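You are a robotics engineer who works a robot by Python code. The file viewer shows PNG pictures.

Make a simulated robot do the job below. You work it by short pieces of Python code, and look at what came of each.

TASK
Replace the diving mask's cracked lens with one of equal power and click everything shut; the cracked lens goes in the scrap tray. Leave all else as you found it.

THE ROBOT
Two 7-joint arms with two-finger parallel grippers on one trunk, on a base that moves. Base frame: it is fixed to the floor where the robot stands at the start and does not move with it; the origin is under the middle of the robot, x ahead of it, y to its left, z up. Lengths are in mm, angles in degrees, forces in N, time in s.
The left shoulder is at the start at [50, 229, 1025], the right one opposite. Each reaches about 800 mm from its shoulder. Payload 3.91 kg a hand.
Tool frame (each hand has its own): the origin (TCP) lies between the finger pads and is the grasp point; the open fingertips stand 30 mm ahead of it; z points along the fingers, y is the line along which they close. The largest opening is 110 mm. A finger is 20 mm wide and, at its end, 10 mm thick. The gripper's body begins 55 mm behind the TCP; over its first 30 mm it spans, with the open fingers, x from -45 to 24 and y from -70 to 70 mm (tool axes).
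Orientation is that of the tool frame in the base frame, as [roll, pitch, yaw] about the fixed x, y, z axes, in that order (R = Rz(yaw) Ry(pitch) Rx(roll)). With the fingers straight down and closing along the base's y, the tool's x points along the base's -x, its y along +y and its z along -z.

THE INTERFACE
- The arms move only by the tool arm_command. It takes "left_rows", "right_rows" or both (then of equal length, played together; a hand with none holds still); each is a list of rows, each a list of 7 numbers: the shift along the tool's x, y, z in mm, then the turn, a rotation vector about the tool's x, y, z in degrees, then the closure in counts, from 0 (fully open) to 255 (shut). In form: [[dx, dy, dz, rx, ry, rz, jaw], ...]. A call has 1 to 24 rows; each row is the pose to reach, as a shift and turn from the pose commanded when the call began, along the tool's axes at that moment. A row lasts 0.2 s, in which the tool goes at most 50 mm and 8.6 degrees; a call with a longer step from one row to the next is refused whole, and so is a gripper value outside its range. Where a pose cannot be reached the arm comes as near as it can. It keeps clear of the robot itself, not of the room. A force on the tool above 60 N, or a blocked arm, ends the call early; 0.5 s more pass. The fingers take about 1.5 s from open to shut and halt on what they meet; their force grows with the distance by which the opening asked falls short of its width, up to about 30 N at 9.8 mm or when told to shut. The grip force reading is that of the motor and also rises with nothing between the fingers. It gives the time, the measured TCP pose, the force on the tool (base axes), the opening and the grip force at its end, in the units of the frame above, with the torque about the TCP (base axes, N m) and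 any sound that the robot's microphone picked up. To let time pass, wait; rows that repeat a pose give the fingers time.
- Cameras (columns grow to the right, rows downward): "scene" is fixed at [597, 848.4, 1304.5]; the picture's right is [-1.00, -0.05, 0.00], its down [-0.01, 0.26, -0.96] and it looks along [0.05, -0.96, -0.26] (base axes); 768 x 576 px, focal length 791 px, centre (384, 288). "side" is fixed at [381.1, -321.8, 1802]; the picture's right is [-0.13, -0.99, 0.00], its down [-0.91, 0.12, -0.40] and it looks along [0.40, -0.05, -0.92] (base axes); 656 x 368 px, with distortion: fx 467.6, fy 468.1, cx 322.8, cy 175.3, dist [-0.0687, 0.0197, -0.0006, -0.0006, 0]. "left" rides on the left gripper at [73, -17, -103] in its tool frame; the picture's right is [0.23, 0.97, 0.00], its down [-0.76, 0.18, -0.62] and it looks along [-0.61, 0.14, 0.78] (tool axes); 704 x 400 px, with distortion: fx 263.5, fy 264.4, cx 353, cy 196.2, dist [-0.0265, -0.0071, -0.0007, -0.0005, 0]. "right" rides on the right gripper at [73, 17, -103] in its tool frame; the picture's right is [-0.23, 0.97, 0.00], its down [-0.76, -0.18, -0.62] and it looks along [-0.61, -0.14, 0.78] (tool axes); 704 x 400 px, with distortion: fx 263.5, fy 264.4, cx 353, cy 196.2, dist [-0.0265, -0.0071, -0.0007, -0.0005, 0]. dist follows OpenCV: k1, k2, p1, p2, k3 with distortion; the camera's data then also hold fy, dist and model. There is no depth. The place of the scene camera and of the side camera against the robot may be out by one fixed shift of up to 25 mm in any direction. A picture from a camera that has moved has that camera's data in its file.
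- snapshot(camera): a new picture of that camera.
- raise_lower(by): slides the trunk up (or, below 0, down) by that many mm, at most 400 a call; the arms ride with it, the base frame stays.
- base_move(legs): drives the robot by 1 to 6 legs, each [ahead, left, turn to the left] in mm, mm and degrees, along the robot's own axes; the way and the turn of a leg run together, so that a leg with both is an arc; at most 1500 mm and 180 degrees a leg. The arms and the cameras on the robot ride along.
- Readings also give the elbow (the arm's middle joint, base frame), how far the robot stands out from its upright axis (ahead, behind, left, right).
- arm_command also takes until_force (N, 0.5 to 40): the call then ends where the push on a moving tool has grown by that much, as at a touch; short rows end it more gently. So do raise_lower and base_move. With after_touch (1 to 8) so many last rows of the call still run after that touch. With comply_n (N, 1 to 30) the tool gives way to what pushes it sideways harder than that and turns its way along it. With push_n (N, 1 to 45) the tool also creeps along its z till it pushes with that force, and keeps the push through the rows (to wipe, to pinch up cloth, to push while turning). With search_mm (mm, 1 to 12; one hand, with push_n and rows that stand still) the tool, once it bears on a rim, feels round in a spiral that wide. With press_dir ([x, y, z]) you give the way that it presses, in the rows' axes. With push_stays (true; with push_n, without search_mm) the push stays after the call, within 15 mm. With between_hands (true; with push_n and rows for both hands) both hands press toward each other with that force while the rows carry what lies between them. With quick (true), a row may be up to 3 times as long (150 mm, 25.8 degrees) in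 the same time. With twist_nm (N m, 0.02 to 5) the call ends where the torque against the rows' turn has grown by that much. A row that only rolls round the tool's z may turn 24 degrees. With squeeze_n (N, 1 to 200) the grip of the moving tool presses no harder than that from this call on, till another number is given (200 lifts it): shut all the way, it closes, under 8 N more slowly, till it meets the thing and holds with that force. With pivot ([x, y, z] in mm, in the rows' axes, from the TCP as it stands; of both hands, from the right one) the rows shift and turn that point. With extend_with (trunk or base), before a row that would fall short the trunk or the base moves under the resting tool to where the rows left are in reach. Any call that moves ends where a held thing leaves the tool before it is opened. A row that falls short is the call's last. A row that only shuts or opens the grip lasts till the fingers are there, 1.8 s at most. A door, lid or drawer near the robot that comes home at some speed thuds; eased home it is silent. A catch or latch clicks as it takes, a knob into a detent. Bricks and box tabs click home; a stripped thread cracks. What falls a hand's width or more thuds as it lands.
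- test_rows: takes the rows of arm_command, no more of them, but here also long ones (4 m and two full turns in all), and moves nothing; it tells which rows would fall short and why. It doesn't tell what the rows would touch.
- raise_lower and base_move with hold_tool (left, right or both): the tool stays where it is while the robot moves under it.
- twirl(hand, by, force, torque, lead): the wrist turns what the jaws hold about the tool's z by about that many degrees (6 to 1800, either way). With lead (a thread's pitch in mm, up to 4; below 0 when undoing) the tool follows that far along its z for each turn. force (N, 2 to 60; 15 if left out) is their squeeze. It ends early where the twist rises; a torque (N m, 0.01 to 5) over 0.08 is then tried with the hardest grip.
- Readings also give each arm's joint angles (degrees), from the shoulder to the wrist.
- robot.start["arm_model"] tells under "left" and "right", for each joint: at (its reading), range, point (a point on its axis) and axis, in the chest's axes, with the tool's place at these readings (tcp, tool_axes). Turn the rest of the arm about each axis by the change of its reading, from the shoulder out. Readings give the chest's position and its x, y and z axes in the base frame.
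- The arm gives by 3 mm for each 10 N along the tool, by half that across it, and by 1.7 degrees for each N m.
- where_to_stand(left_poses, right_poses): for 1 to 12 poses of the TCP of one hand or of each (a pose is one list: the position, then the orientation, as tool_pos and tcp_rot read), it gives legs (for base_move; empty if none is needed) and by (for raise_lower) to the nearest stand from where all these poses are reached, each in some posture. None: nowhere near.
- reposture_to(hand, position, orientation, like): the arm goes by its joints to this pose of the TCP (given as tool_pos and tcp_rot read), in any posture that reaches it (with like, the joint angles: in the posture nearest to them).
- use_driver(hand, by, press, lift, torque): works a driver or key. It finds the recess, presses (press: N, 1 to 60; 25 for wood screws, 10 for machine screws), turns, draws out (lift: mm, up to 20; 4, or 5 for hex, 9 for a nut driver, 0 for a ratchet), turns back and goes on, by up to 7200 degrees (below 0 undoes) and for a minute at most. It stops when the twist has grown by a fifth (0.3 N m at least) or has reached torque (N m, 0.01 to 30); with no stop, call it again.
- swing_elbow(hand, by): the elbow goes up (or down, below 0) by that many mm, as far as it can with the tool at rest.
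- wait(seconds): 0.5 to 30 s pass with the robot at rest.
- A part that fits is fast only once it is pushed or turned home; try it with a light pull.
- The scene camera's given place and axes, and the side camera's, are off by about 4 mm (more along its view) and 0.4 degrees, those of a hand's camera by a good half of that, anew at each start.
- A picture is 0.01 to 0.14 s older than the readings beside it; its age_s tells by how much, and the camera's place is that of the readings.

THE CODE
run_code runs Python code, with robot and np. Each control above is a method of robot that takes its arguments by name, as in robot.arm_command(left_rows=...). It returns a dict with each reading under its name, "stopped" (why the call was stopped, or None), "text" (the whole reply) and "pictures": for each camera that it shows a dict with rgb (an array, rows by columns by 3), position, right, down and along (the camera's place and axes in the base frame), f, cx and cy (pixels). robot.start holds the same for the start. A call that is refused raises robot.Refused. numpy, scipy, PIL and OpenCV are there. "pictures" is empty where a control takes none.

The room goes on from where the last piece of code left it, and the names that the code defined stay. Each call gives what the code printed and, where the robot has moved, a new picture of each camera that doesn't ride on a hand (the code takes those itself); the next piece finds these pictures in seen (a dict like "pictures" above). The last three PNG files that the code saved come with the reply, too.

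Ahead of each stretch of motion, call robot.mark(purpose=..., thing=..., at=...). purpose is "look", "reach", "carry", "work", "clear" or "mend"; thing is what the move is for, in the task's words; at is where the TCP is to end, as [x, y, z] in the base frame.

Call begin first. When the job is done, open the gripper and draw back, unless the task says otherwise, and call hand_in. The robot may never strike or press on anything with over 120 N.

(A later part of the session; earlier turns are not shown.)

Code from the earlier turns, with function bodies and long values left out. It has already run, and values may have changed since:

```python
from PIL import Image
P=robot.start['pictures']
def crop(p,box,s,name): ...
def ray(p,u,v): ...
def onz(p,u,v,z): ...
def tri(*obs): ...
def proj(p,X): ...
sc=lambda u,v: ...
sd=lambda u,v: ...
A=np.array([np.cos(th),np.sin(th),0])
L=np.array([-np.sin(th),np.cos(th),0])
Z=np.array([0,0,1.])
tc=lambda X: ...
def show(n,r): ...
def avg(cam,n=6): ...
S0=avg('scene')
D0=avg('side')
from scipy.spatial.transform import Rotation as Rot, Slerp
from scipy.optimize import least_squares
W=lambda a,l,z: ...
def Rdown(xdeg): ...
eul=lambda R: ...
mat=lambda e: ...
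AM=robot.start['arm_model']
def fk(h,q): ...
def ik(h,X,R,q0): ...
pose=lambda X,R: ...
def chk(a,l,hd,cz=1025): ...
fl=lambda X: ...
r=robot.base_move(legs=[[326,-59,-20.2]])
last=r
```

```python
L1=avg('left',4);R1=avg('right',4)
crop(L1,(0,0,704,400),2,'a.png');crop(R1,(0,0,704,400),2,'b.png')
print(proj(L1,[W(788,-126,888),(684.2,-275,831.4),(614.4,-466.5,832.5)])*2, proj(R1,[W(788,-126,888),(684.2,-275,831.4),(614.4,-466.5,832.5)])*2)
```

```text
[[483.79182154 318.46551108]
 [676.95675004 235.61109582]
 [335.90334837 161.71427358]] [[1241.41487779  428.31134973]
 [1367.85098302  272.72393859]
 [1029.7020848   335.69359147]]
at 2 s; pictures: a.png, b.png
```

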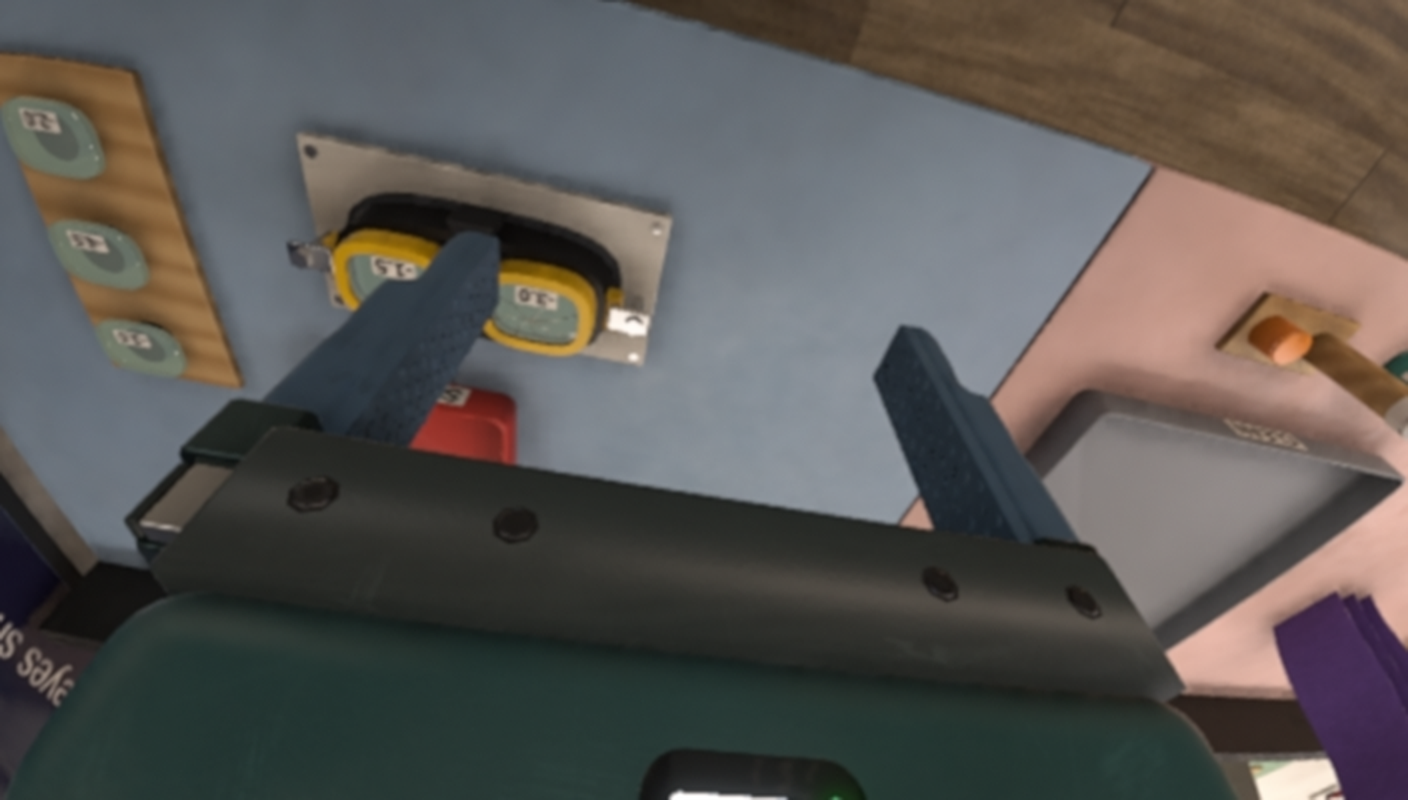

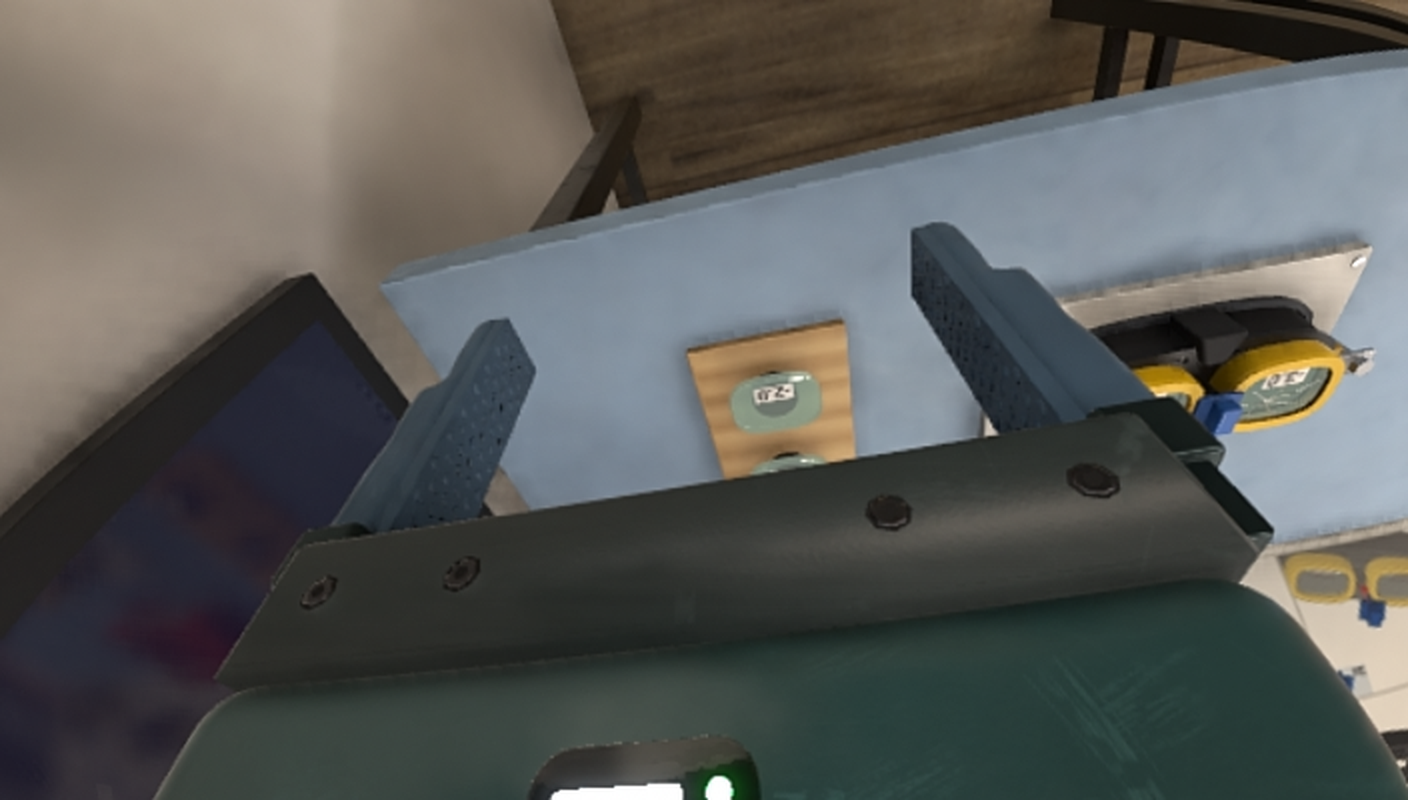

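```python
h2=lambda p,u,v:(p,u/2-.5,v/2-.5)
show('screw nl',tri(h2(L1,656,228),h2(R1,1357,262)))
show('board nl',tri(h2(L1,135,71),h2(R1,843,322)))
obs=[[sc(678,514),sd(82,432),h2(L1,656,228),h2(R1,1357,262)],
[sc(916,303),sd(641,554),h2(L1,310,152)],
[sc(393,466),sd(149,181),h2(L1,633,356)],
[sc(1072,242),sd(906,680),h2(L1,135,71),h2(R1,843,322)],
[sc(1150,163),sd(1188,741),h2(R1,688,352)],
[sc(663,220),sd(392,307),h2(R1,1222,417)],
[(P['scene'],347,506),(P['side'],145,249),h2(L1,1154,166)],
[(P['scene'],522,308),(P['side'],543,341),h2(R1,382,286)]]
def shifted(o,s):
    out=[]
    for p,u,v in o:
        if p is P['scene']: p=dict(p,position=p['position']+s[:3])
        elif p is P['side']: p=dict(p,position=p['position']+s[3:])
        out.append((p,u,v))
    return out
def res(s):
    e=[]
    for o in obs:
        o=shifted(o,s);rs=[ray(*x) for x in o];Ms=[np.eye(3)-np.outer(r,r) for _,r in rs]
        X=np.linalg.solve(sum(Ms),sum(M@p for M,(p,_) in zip(Ms,rs)))
        for M,(p,_) in zip(Ms,rs): e+=list(M@(X-p))
    return np.r_[e,0.15*(s[:3]-s[3:])]
s=least_squares(res,np.zeros(6)).x;print(s.round(1))
for o in obs: show('',tri(*shifted(o,s)))
SH=s
crop(np.ascontiguousarray(L1['rgb'][::-1,::-1]),(354,190,704,380),4,'a.png')
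crop(np.ascontiguousarray(R1['rgb'][::-1,::-1]),(0,160,180,290),7,'b.png')
```

```text
screw nl (array([ 673.2, -285.4,  832.8]), [3.7, 3.7]) [730.2 -37.9 832.8]
board nl (array([ 549. , -561.4,  825.1]), [2.1, 2.1]) [ 707.9 -339.8  825.1]
[-12.   -7.   -0.2  -8.5  -9.1   1.5]
 (array([ 674.2, -284.6,  831.3]), [0.5, 0.6, 4.1, 3.5]) [730.9 -36.8 831.3]
 (array([ 605. , -476.7,  832.7]), [0.8, 1.8, 2.3]) [ 731.6 -241.   832.7]
 (array([ 768.2, -319.6,  831.5]), [1.3, 1.6, 2.5]) [831.2 -37.6 831.5]
 (array([ 548.5, -561.1,  826.2]), [0.6, 0.3, 2.2, 2.1]) [ 707.3 -339.7  826.2]
 (array([ 514. , -653.1,  827.7]), [2.2, 1.2, 2.3]) [ 706.4 -437.9  827.7]
 (array([ 686.9, -396.9,  886. ]), [2.0, 1.1, 2.9]) [ 781.2 -138.   886. ]
 (array([675.1,  21. , 817.8]), [3.2, 2.3, 2.3]) [627.2 250.6 817.8]
 (array([ 377.7, -781.3,  821.3]), [1.0, 0.4, 1.3]) [ 622.1 -605.   821.3]
at 2 s; pictures: a.png, b.png
```

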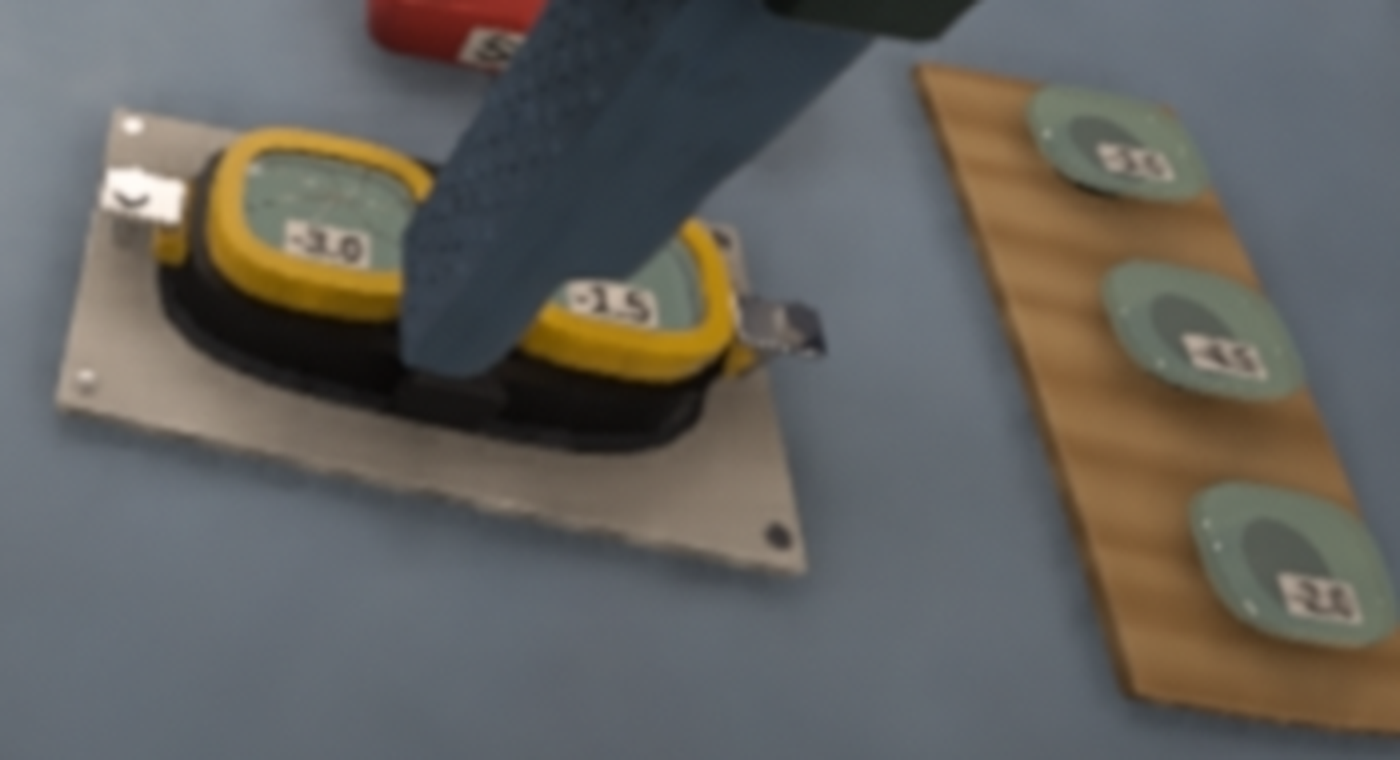

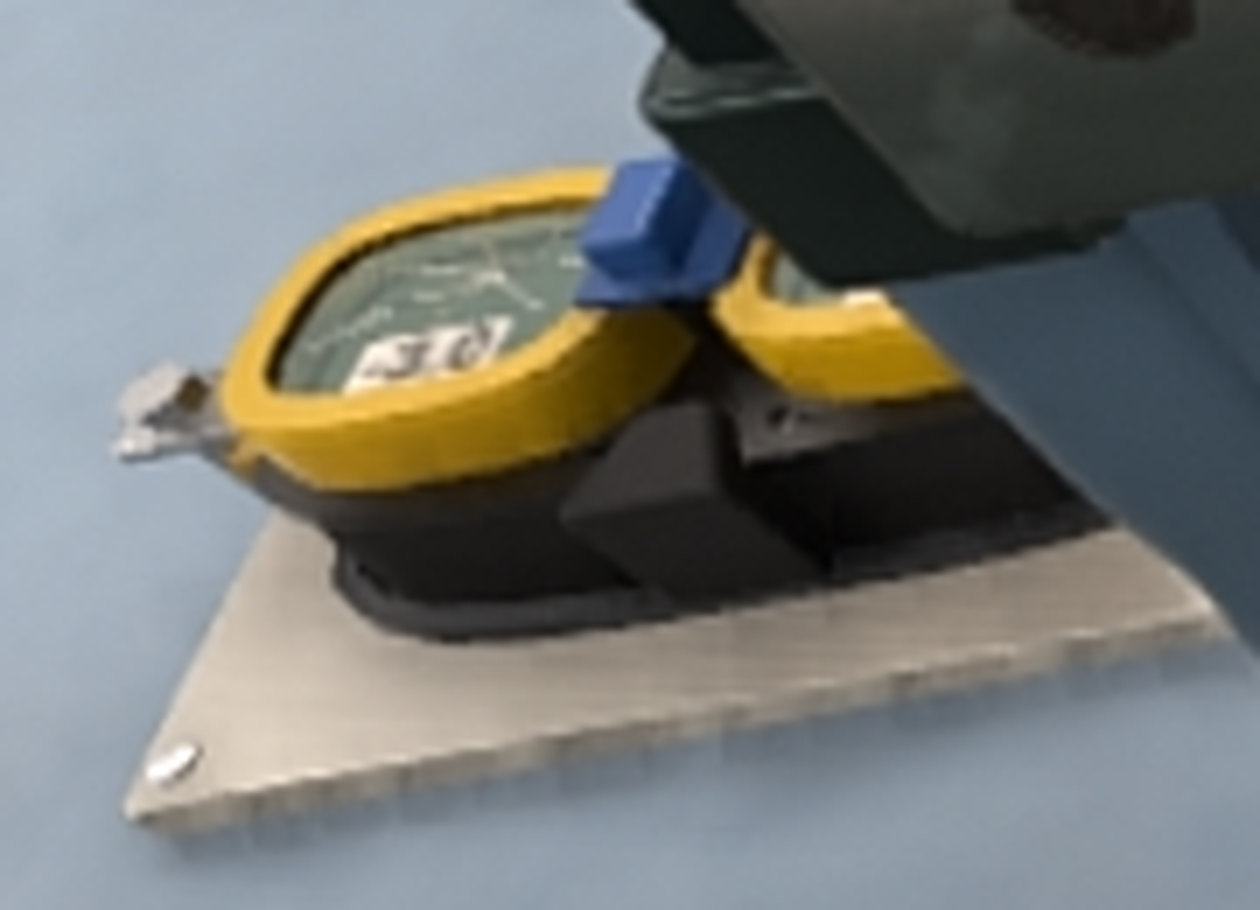

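```python
JAW={'left':0,'right':0}
jaw=lambda w:float(np.clip(255*(1-w/110),0,255))
def cur(h): return np.array(last[h+'_tool_pos'],float),mat(last[h+'_tcp_rot'])
def mkrows(h,pts,R1=None,j1=None,n=None,speed=160,jspan=(0,1),rspan=(0,1),smooth=True):
    """Bezier-like path through control points pts (base frame), eased."""
    p0,R0=cur(h);R1=R0 if R1 is None else R1
    C=np.array([p0]+[np.array(p,float) for p in pts])
    if len(C)>2:
        for _ in range(5):
            Q=[C[0]]
            for i in range(len(C)-1):
                if i>0:Q.append(.75*C[i]+.25*C[i+1])
                if i<len(C)-2:Q.append(.25*C[i]+.75*C[i+1])
            Q.append(C[-1]);C=np.array(Q)
    d=np.r_[0,np.cumsum(np.linalg.norm(np.diff(C,axis=0),axis=1))]
    rv=Rot.from_matrix(R0.T@R1).as_rotvec(degrees=True)
    if n is None: n=int(max(2,np.ceil(d[-1]/(speed*.2))+1,np.ceil(1.35*np.linalg.norm(rv)/8/(rspan[1]-rspan[0]))))
    j0=JAW[h];j1=j0 if j1 is None else j1;rows=[]
    for i in range(1,n+1):
        t=i/n;s=(.4*t+.6*(3*t*t-2*t**3)) if smooth else t
        p=np.array([np.interp(s*d[-1],d,C[:,k]) for k in range(3)])
        sr=np.clip((s-rspan[0])/(rspan[1]-rspan[0]),0,1);sj=np.clip((t-jspan[0])/(jspan[1]-jspan[0]),0,1)
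        rows.append([float(v) for v in np.r_[R0.T@(p-p0),rv*sr,round(j0+(j1-j0)*sj)]])
    return rows
def rep(r,hs):
    print('t',r['clock'],'stopped:',r['stopped'])
    for h in hs:
        print(' ',h,'tc',tc(np.array(r[h+'_tool_pos'])),'rot',r[h+'_tcp_rot'],'F',tc(np.array(r[h+'_wrist_force'])),'M',r[h+'_moment'],'w',r[h+'_grip_width'],'gf',r[h+'_gripper_force'],'q',r[h+'_joint angles'],'elbow',tc(np.array(r[h+'_elbow'])))
    for ln in r['text'].split('\n'):
        if ln.split(':')[0] not in robot.start: print('  >>',ln)
def cmd(left=None,right=None,**kw):
    global last
    a={}
    if left:a['left_rows']=left
    if right:a['right_rows']=right
    r=robot.arm_command(**a,**kw);last=r
    if left:JAW['left']=left[-1][6]
    if right:JAW['right']=right[-1][6]
    rep(r,[h for h,x in (('left',left),('right',right)) if x]);return r
RL=Rdown(160);RR=Rdown(70)
T=W(781,-138,942)
rows=mkrows('left',[W(775,-132,990),T],RL,jaw(36))
print(robot.test_rows(left_rows=rows)['text'])
robot.mark(purpose='reach',thing="diving mask's bridge clip",at=fl(W(781,-138,908)))
r=cmd(left=rows)
L2=avg('left',4);crop(L2,(0,0,704,400),2,'a.png');crop(L2,(250,50,460,200),6,'b.png')
```

```text
every row is in reach
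t 4.4 stopped: None
  left tc [ 780.2 -139.3  943.2] rot [-179.9, -0.2, 160.2] F [-1.1  0.  -0.1] M [0.02, 0.01, 0.0] w 35.9 gf 0.0 q [107.6, -13.3, -94.3, 56.7, -70.9, 92.5, -110.1] elbow [ 660.8  135.7 1110.1]
  >> left joints allow a turn about the tool's z of: [60.0, -280.0]
at 4 s; pictures: scene, side, a.png, b.png
```

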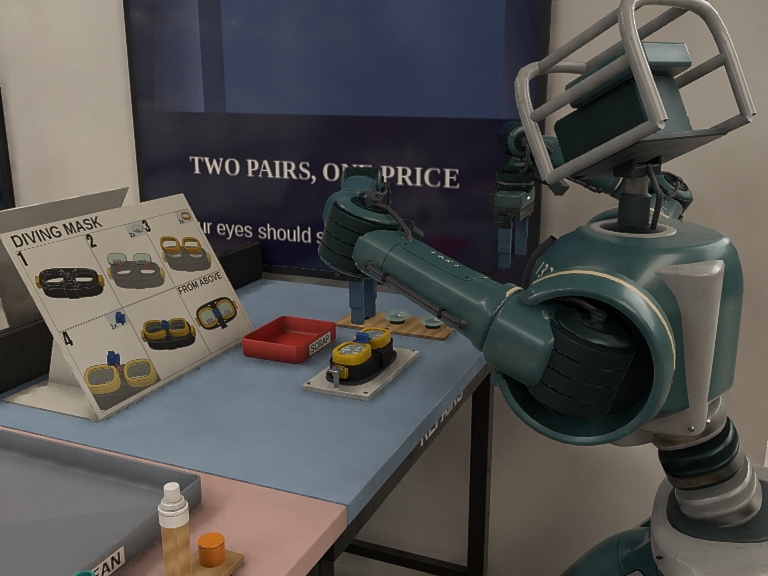

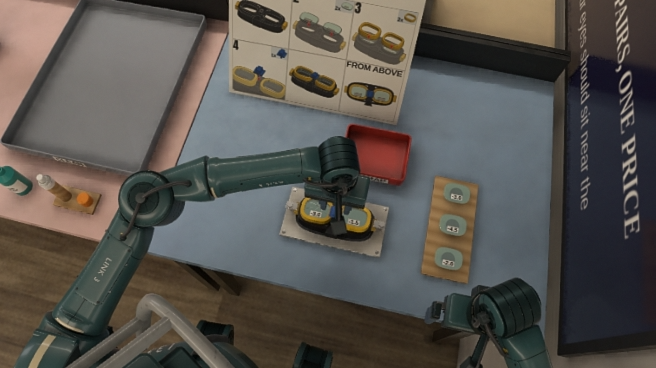

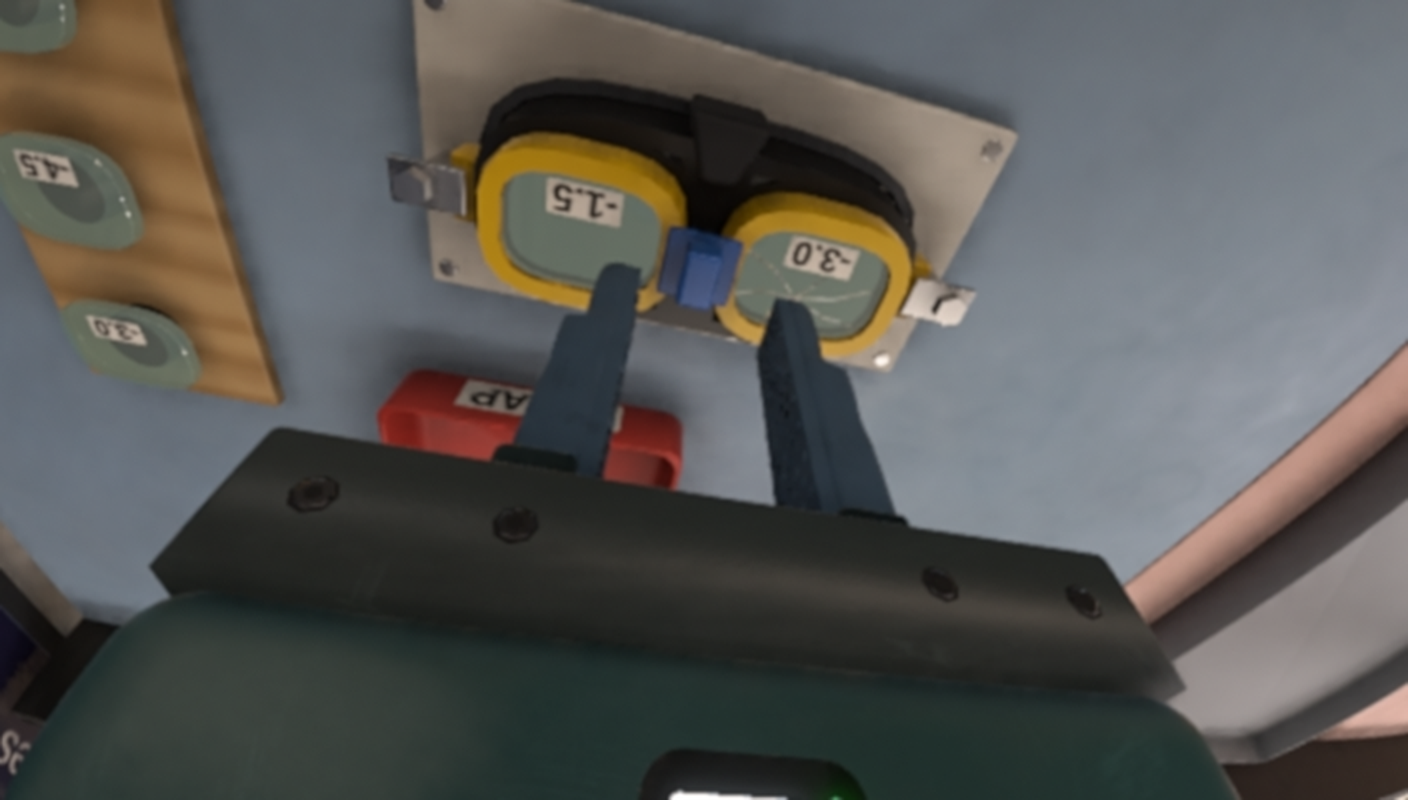

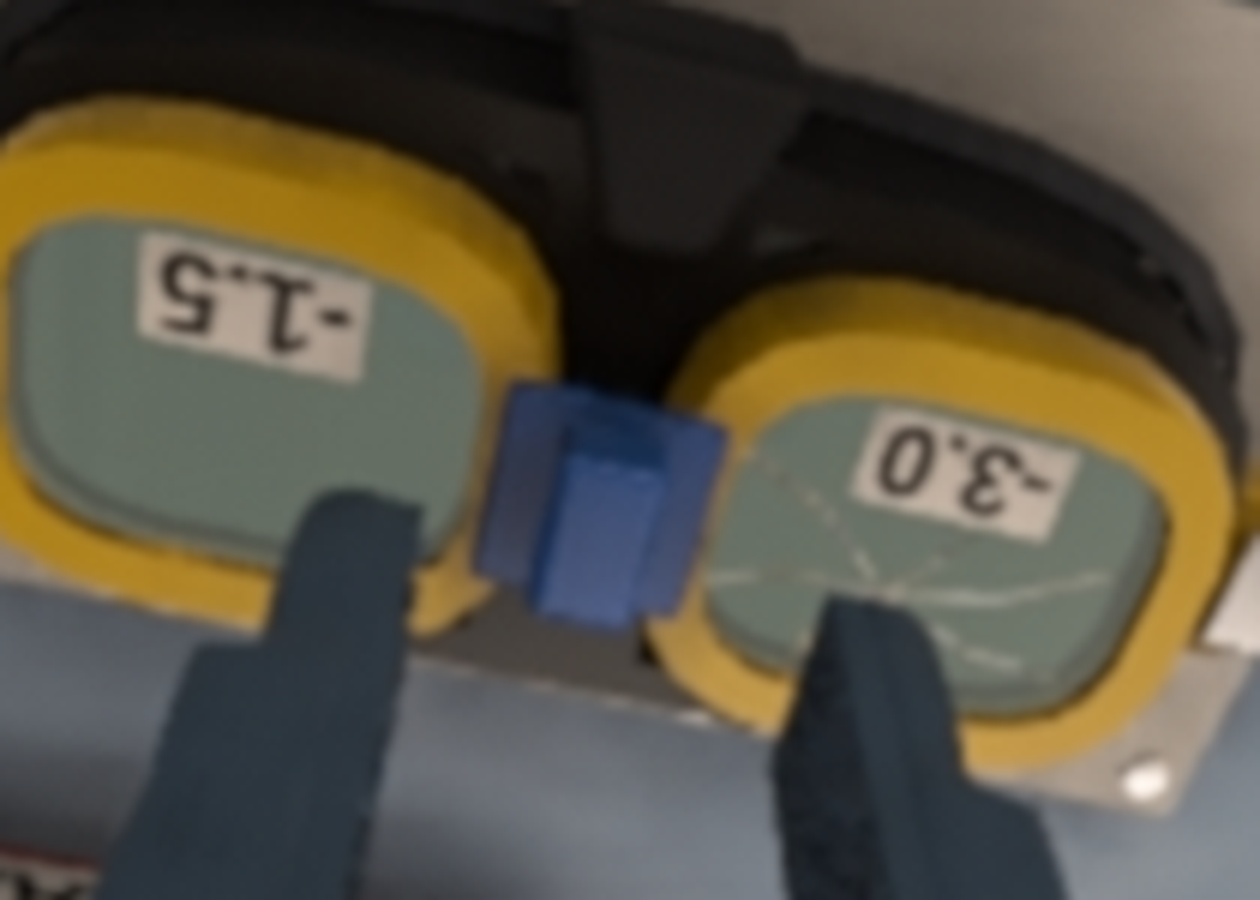

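```python
from PIL import ImageDraw
S2=avg('scene',6);R2=avg('right',4)
for p in (S2,S0): p['position']=P['scene']['position']+SH[:3]
D0['position']=P['side']['position']+SH[3:]
c6=lambda u,v:(L2,250+u/6-.5,50+v/6-.5)
for n,z,pts in [('knob',886,[(566,452),(664,470),(633,628),(537,611)]),('plate',876,[(515,380),(730,427),(678,614),(473,574)])]:
    X=np.array([tc(onz(*c6(*p),z)) for p in pts]);print(n,X,X.mean(0))
for a,b in [((656,228),(991,149)),((633,356),(881,360)),((310,152),(433,2))]: show('screw',tri(h2(L1,*a),h2(L2,*b)))
for a in [(991,149),(881,360),(433,2),(447,267)]: print(tc(onz(*h2(L2,*a),831.5)))
def over(p,box,s,name,pts=(),lines=()):
    im=Image.fromarray(p['rgb']).crop(box);im=im.resize((int(im.width*s),int(im.height*s)),Image.BICUBIC);d=ImageDraw.Draw(im)
    f=lambda X:[((u+.5-box[0])*s,(v+.5-box[1])*s) for u,v in proj(p,X)]
    if len(pts):
        for u,v in f(pts): d.ellipse([u-3,v-3,u+3,v+3],outline='red')
    for ln in lines: d.line(f(ln),fill='magenta')
    im.save(name)
def tips(h,hw=(5,10)):
    p,R=cur(h);w=last[h+'_grip_width']/2
    return [p+R@np.array([sx*x,sy*w,30]) for sx in(-1,1) for sy in (-1,1) for x in hw]
over(S2,(320,280,410,380),10,'a.png',tips('left')+[W(781,-138,886)])
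over(L2,(280,100,440,230),7,'b.png',tips('left')+[W(781,-138,886)])
over(R2,(530,130,704,300),6,'c.png',tips('left')+[W(781,-138,886)])
```

```text
knob [[ 778.2 -144.9  886. ]
 [ 777.8 -134.3  886. ]
 [ 797.2 -133.   886. ]
 [ 797.6 -144.2  886. ]] [ 787.7 -139.1  886. ]
plate [[ 775.6 -151.5  876. ]
 [ 775.4 -127.   876. ]
 [ 799.6 -126.8  876. ]
 [ 800.  -151.9  876. ]] [ 787.65 -139.3   876.  ]
screw (array([ 676.1, -287.3,  834.4]), [0.2, 0.2]) [733.6 -38.7 834.4]
screw (array([ 769.2, -321.2,  834.4]), [0.7, 0.7]) [832.7 -38.7 834.4]
screw (array([ 607.1, -480.1,  830.9]), [0.5, 0.5]) [ 734.7 -243.5  830.9]
[734.1 -37.  831.5]
[835.1 -36.9 831.5]
[ 735.  -242.9  831.5]
[ 832.9 -243.6  831.5]
at 4 s; pictures: a.png, b.png, c.png
```

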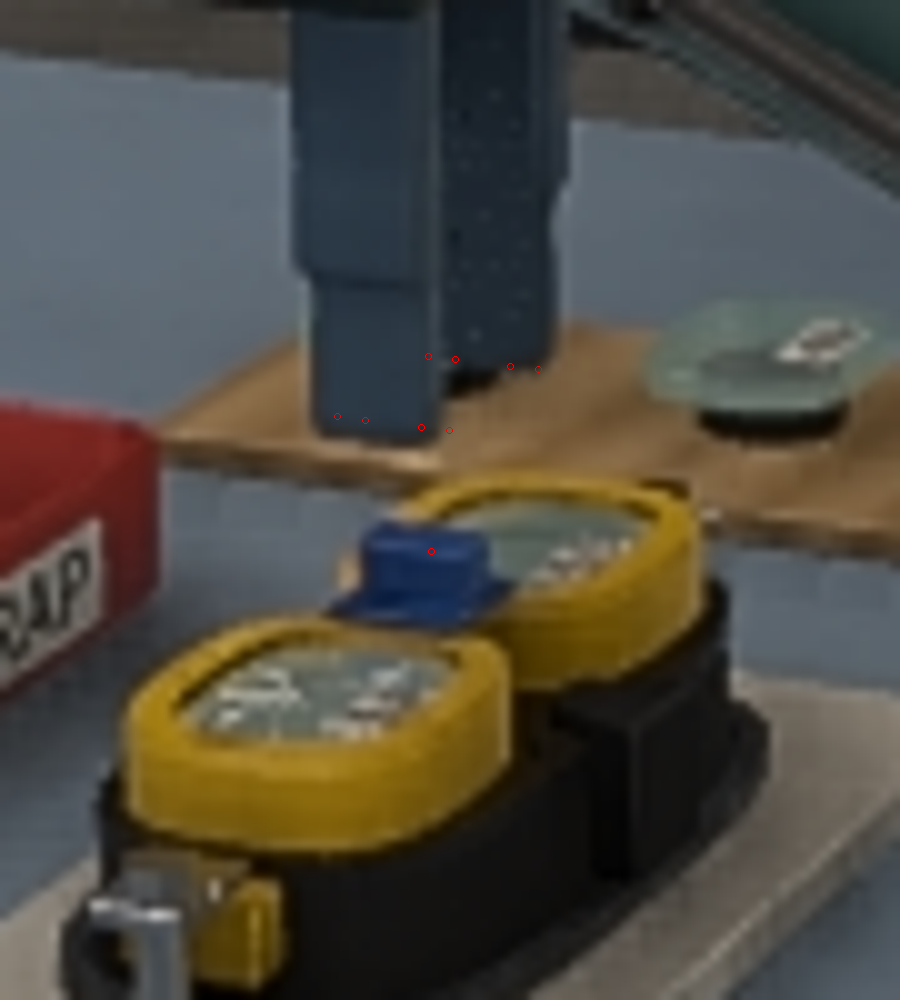

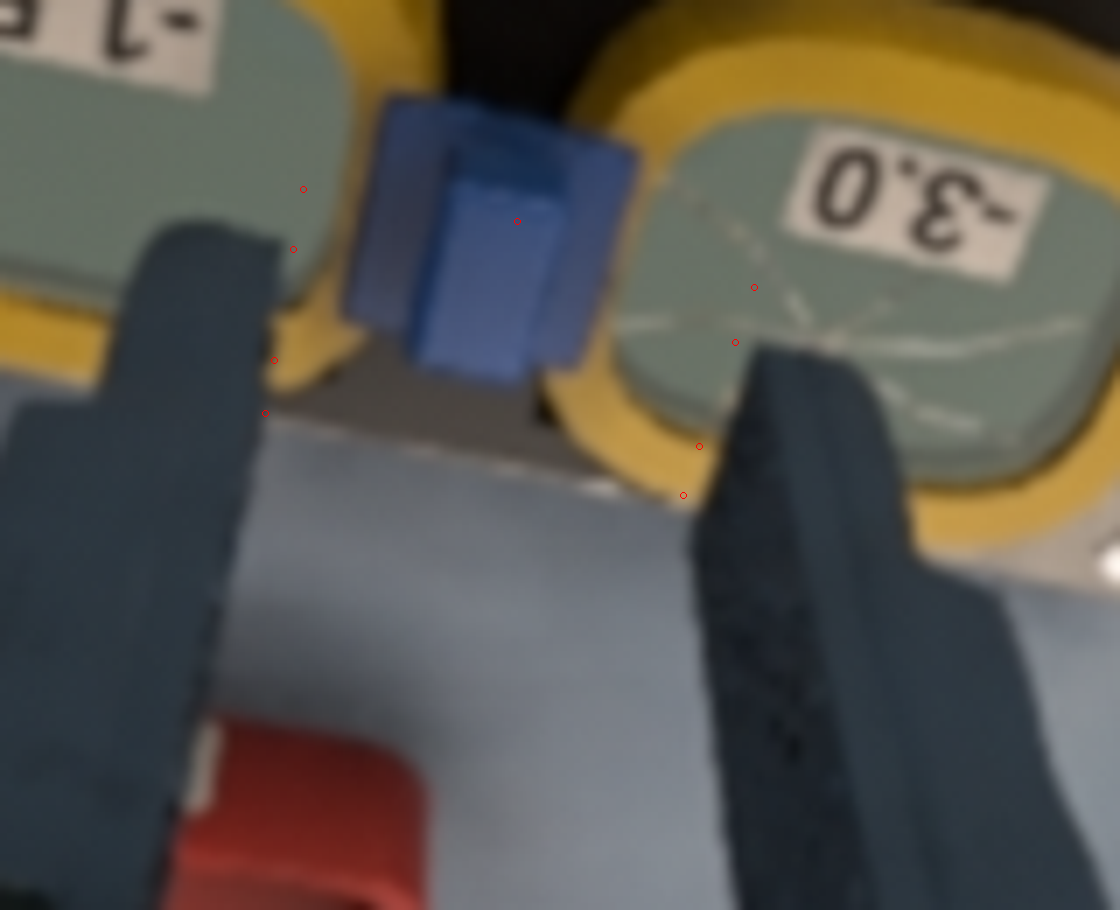

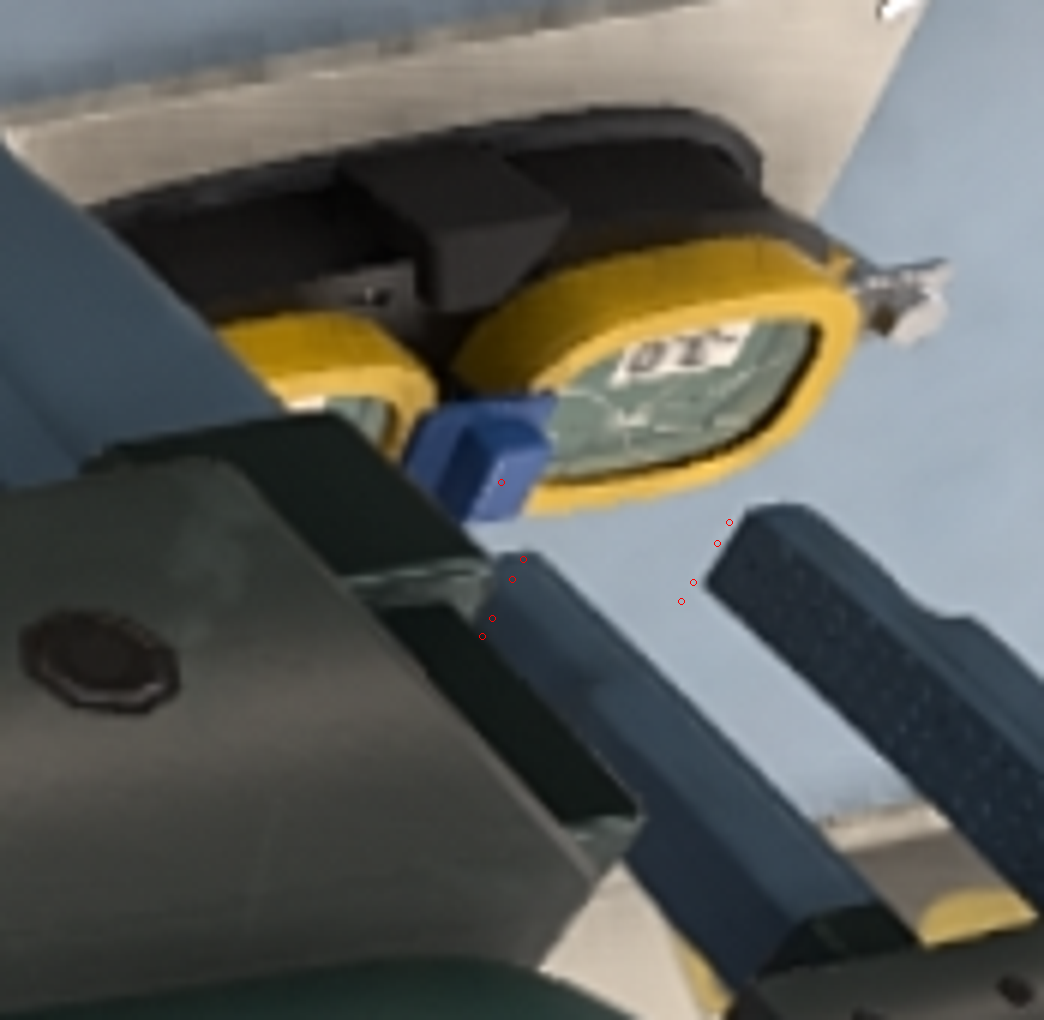

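```python
SC=P['scene'];SD=P['side']
O={}  # name -> list of (cam,pic,u,v)
def ob(n,cam,p,u,v,s=1,o=(0,0),sig=1.0): O.setdefault(n,[]).append((cam,p,o[0]+u/s-.5,o[1]+v/s-.5,sig))
for n,a,b in [('s_fl',(85,680),(198,98)),('s_nl',(655,776),(86,519)),('s_nr',(1132,356),(1018,723))]:
    ob(n,'scene',SC,*a,10,(300,315),.4);ob(n,'side',SD,*b,10,(275,180),.4)
ob('s_fr','side',SD,1103,291,10,(275,180),.4)
for n,a in dict(s_nl=(656,228),s_fl=(633,356),s_nr=(310,152),b_nl=(135,71),b_fl=(241,386)).items(): ob(n,'left',L1,*a,2,sig=.7)
for n,a in dict(s_nl=(991,149),s_fl=(881,360),s_nr=(433,2),s_fr=(447,267),b_fl=(279,404)).items(): ob(n,'left',L2,*a,2,sig=.7)
for n,a in dict(s_nl=(1357,262),b_nl=(843,322),b_nr=(688,352)).items(): ob(n,'right',R1,*a,2,sig=.7)
for n,a,b in [('b_nl',(1072,242),(906,680)),('b_nr',(1150,163),(1188,741))]:
    ob(n,'scene',SC,*a,5,(230,290));ob(n,'side',SD,*b,6,(270,160))
ob('b_fl','side',SD,993,94,6,(270,160))
for n,a,b,c in [('k_nr',(566,452),(490,530),(503,447)),('k_nl',(664,470),(470,543),(550,444)),('k_fl',(633,628),(362,533),(517,518)),('k_fr',(537,611),(382,521),(468,520)),
  ('p_nr',(515,380),(512,582),(445,408)),('p_nl',(730,427),(462,622),(557,400)),('p_fl',(678,614),(328,607),None)]:
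    ob(n,'left',L2,*a,6,(250,50));ob(n,'scene',SC,*b,10,(320,280),.5)
    if c: ob(n,'right',R2,*c,6,(530,130))
FT=[] # (cam,pic,u,v,pose,w,sx,sy,out)
def ft(cam,p,u,v,s,o,pose,w,sx,sy,out=0,sig=1.): FT.append((cam,p,o[0]+u/s-.5,o[1]+v/s-.5,pose,w,sx,sy,out,sig))
st=robot.start
pl0=(np.array(st['left_tool_pos']),mat(st['left_tcp_rot']));pr0=(np.array(st['right_tool_pos']),mat(st['right_tcp_rot']))
for u,v,sx,sy in [(498,238,1,-1),(498,304,-1,-1),(902,326,1,1),(874,376,-1,1)]: ft('left',P['left'],u,v,2,(0,0),pl0,110,sx,sy)
for u,v,sx,sy in [(508,320,1,-1),(536,372,-1,-1),(912,230,1,1),(911,294,-1,1)]: ft('right',P['right'],u,v,2,(0,0),pr0,110,sx,sy)
pl2=cur('left')
for u,v,sx,sy in [(758,347,1,1),(690,540,-1,1),(278,240,1,-1)]: ft('left',L2,u,v,7,(280,100),pl2,35.9,sx,sy)
for u,v,sx,sy in [(750,510,1,1),(704,582,-1,1)]: ft('right',R2,u,v,6,(530,130),pl2,35.9,sx,sy)
for u,v,sx,sy,out in [(313,432,-1,1,9),(425,444,1,1,9),(540,377,1,-1,0)]: ft('scene',SC,u,v,10,(320,280),pl2,35.9,sx,sy,out,.6)
CI={'scene':0,'side':1,'left':2,'right':3}
def corr(cam,p,x=None):
    x=CAL if x is None else x
    c=x[6*CI[cam]:6*CI[cam]+6];M=np.stack([p['right'],p['down'],p['along']],1)
    M2=M@Rot.from_rotvec(c[3:],degrees=True).as_matrix()
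    return dict(p,position=np.array(p['position'])+M@c[:3]+(x[24:27] if CI[cam]<2 else 0),right=M2[:,0],down=M2[:,1],along=M2[:,2])
def BA():
    global CAL,PT
    names=[n for n in O if len(O[n])>1]
    x0=np.r_[np.zeros(30),np.concatenate([tri(*[(p,u,v) for _,p,u,v,_ in O[n]])[0] for n in names])]
    def f(x):
        e=[]
        for i,n in enumerate(names):
            for cam,p,u,v,sg in O[n]: e+=list((proj(corr(cam,p,x),x[30+3*i:33+3*i])[0]-(u,v))/sg)
        for cam,p,u,v,(t,R),w,sx,sy,out,sg in FT:
            e+=list((proj(corr(cam,p,x),t+R@np.array([sx*(10+x[27]),sy*(w/2+x[28]+out),30+x[29]]))[0]-(u,v))/sg)
        sg=np.r_[[3,3,6,.3,.3,.3]*2,[2,2,3,.2,.2,.2]*2,15,15,15,1,1.5,1]
        return np.r_[e,x[:30]/sg]
    s=least_squares(f,x0,loss='soft_l1',f_scale=1.5);CAL=s.x[:30];PT={n:s.x[30+3*i:33+3*i] for i,n in enumerate(names)}
    print('rms',np.sqrt(np.mean(s.fun[:-30]**2)).round(2),'max',np.abs(s.fun).max().round(1));print(CAL.round(2).reshape(5,6))
    for n in names: print(n,tc(PT[n]))
BA()
```

```text
rms 0.54 max 2.2
[[ 8.500e-01 -7.100e-01 -1.500e-01 -1.100e-01  9.000e-02  8.000e-02]
 [ 1.300e-01 -2.100e-01  3.550e+00  0.000e+00 -1.000e-02 -7.000e-02]
 [ 8.200e-01 -3.640e+00  7.800e-01 -7.000e-02  3.000e-02 -1.400e-01]
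 [-3.900e-01  9.900e-01  3.400e-01 -1.900e-01 -1.800e-01  2.200e-01]
 [-8.780e+00 -1.089e+01  2.600e-01 -5.100e-01  1.260e+00 -3.100e-01]]
s_fl [831.1 -38.  831. ]
s_nl [731.5 -37.9 831. ]
s_nr [ 732.3 -241.8  831. ]
s_fr [ 831.  -243.2  829. ]
b_nl [ 708.7 -340.6  823.7]
b_fl [ 937.3 -341.9  825.3]
b_nr [ 707.4 -439.2  826.3]
k_nr [ 773.5 -144.8  888.5]
k_nl [ 773.1 -135.2  889. ]
k_fl [ 792.2 -134.   888.6]
k_fr [ 792.8 -144.   887.8]
p_nr [ 771.4 -150.5  878.1]
p_nl [ 771.3 -127.8  878.4]
p_fl [ 794.9 -127.2  877.7]
at 4 s; pictures: none, as the robot has not moved
```

```python
np.set_printoptions(suppress=True,linewidth=160)
T=W(783,-139.4,909.7)
robot.mark(purpose='reach',thing="diving mask's bridge clip",at=fl(T))
rows=mkrows('left',[T],RL,jaw(22),n=4)
r=cmd(left=rows,until_force=6)
L3=corr('left',avg('left',3));S3=corr('scene',avg('scene',4));R3=corr('right',avg('right',3))
crop(L3,(280,100,440,230),7,'a.png');crop(S3,(320,300,410,380),10,'b.png');crop(R3,(560,160,704,260),7,'c.png')
```

```text
t 6.2 stopped: None
  left tc [ 784.4 -138.4  909.1] rot [-179.9, 0.1, 159.8] F [-0.5 -0.4  0.9] M [0.02, -0.03, 0.01] w 21.7 gf 0.1 q [104.4, -13.1, -96.4, 58.1, -73.1, 89.3, -109.9] elbow [ 664.9  135.7 1097.7]
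  >> left joints allow a turn about the tool's z of: [60.0, -290.0]
at 6 s; pictures: scene, side, a.png, b.png, c.png
```

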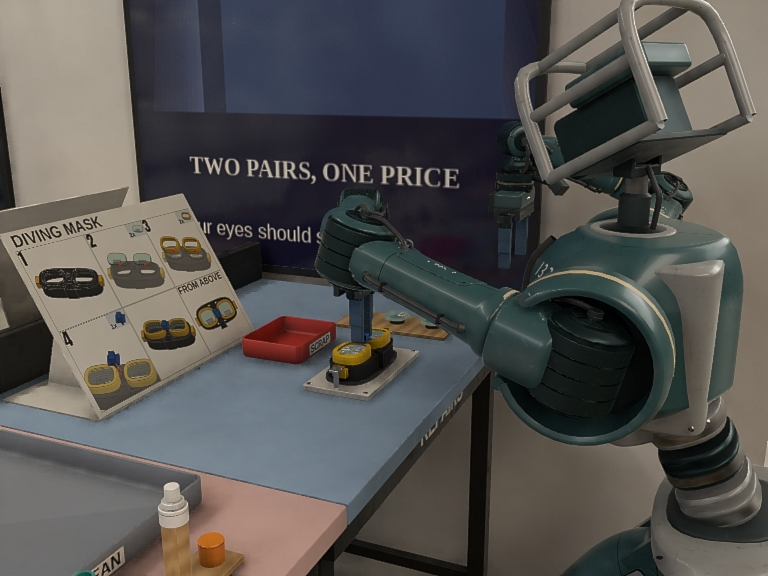

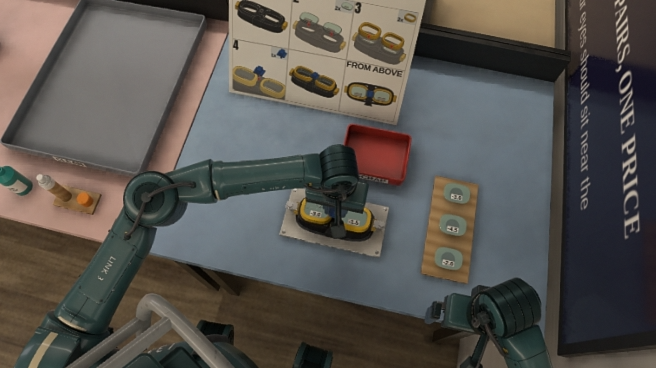

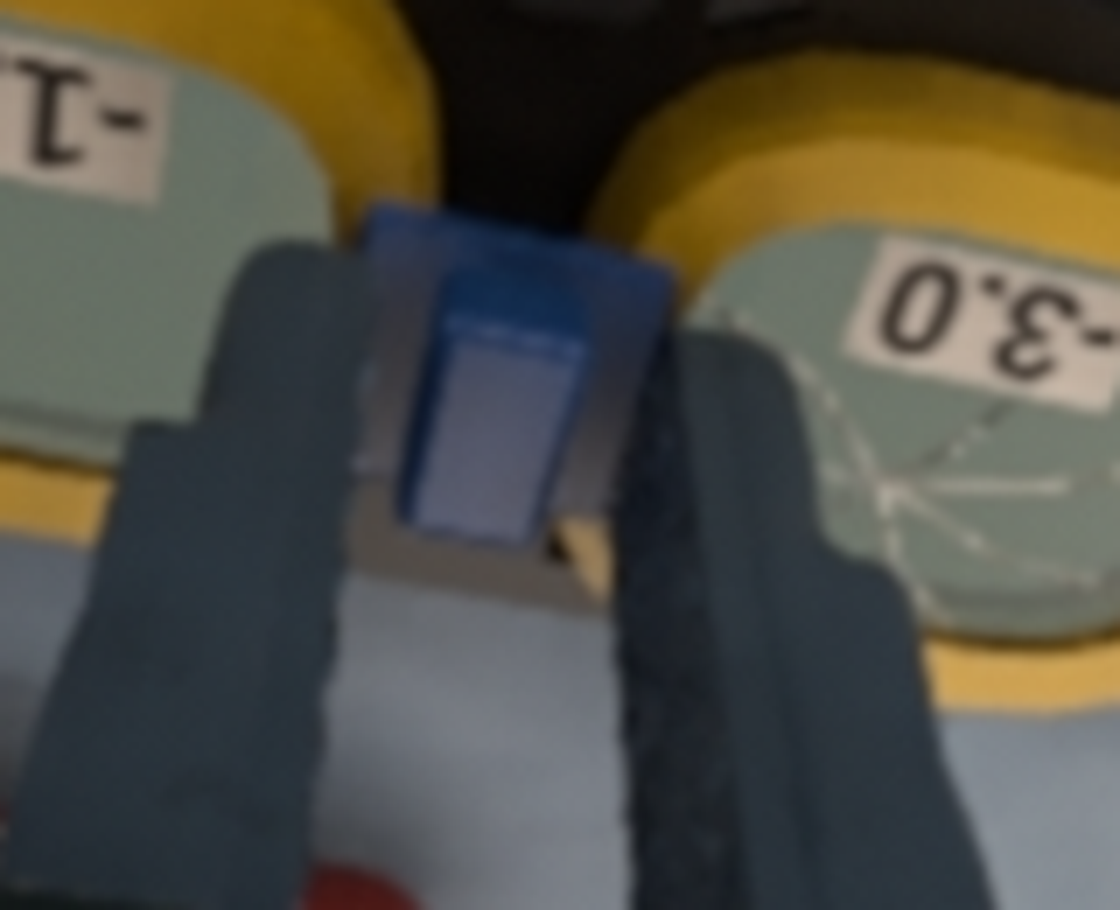

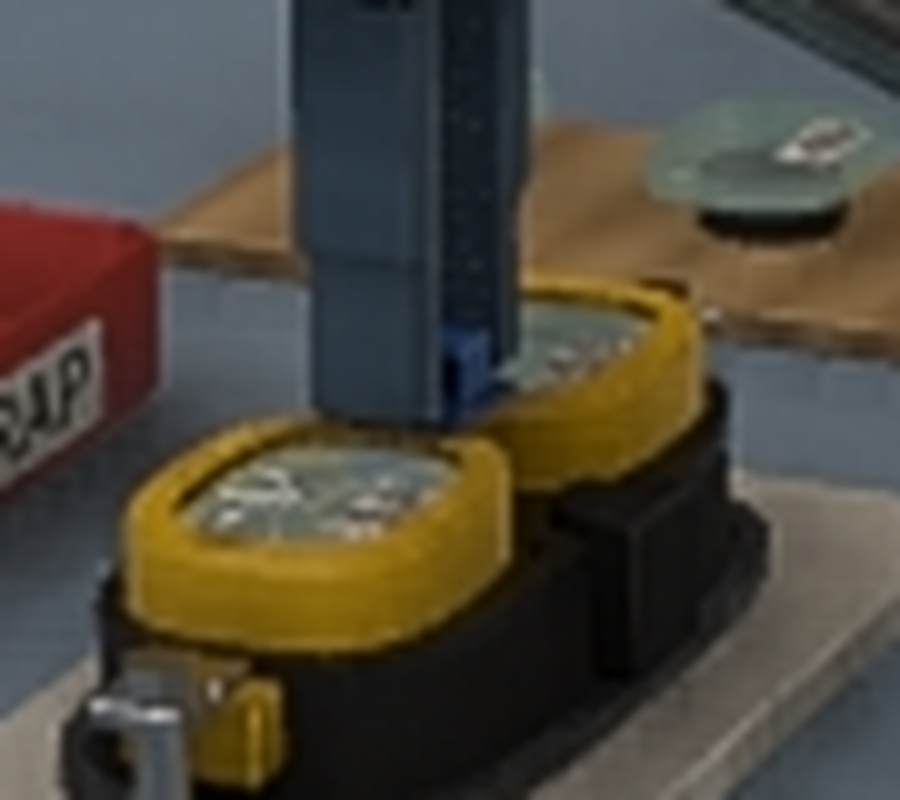

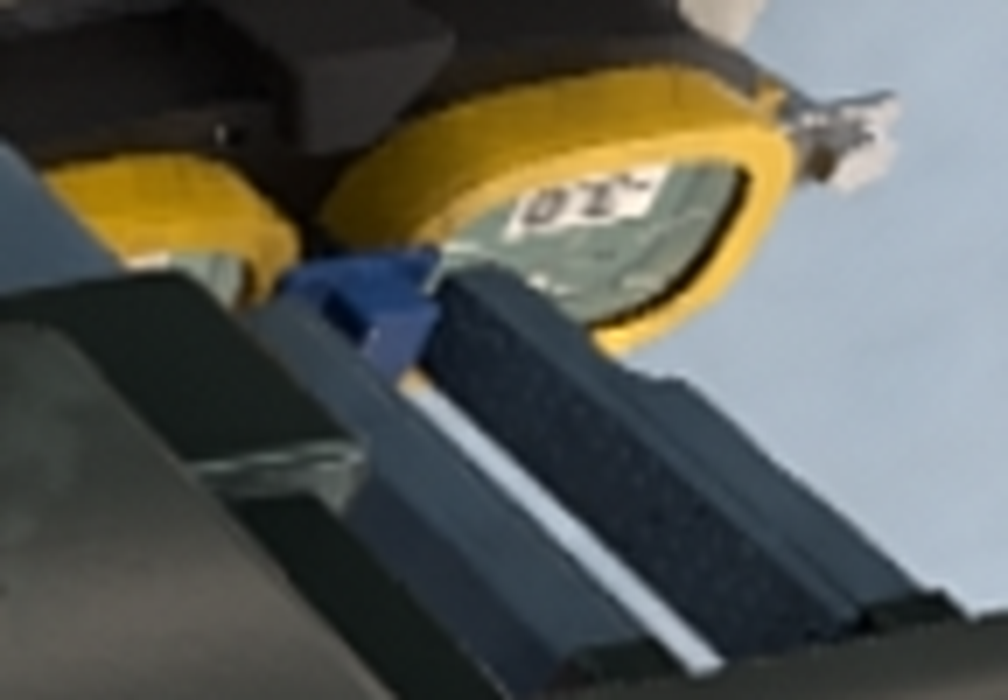

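```python
def rel(h,da=0,dl=0,dz=0,j=None,rz=0):
    R=cur(h)[1];return [float(v) for v in np.r_[R.T@W(da,dl,dz),R.T@(Z*rz),JAW[h] if j is None else j]]
r=cmd(left=[rel('left',-.8,-.7,0,jaw(16)),rel('left',-.8,-.7,0,255),rel('left',-.8,-.7,0,255)])
CLIP=cur('left')
L4=corr('left',avg('left',3));crop(L4,(280,100,440,230),7,'a.png')
```

```text
t 7.0 stopped: None
  left tc [ 785.2 -140.5  908.1] rot [-179.8, 0.1, 159.8] F [ 0.6 -2.9  0. ] M [-0.07, 0.02, -0.01] w 10.7 gf 30.6 q [104.4, -13.1, -96.4, 58.2, -73.1, 89.2, -109.9] elbow [ 664.9  135.7 1097.7]
  >> left_mean force: [-0.53, -2.62, -0.24]
  >> right_mean force: [0.3, 0.19, -0.07]
  >> left joints allow a turn about the tool's z of: [60.0, -290.0]
at 7 s; pictures: scene, side, a.png
```

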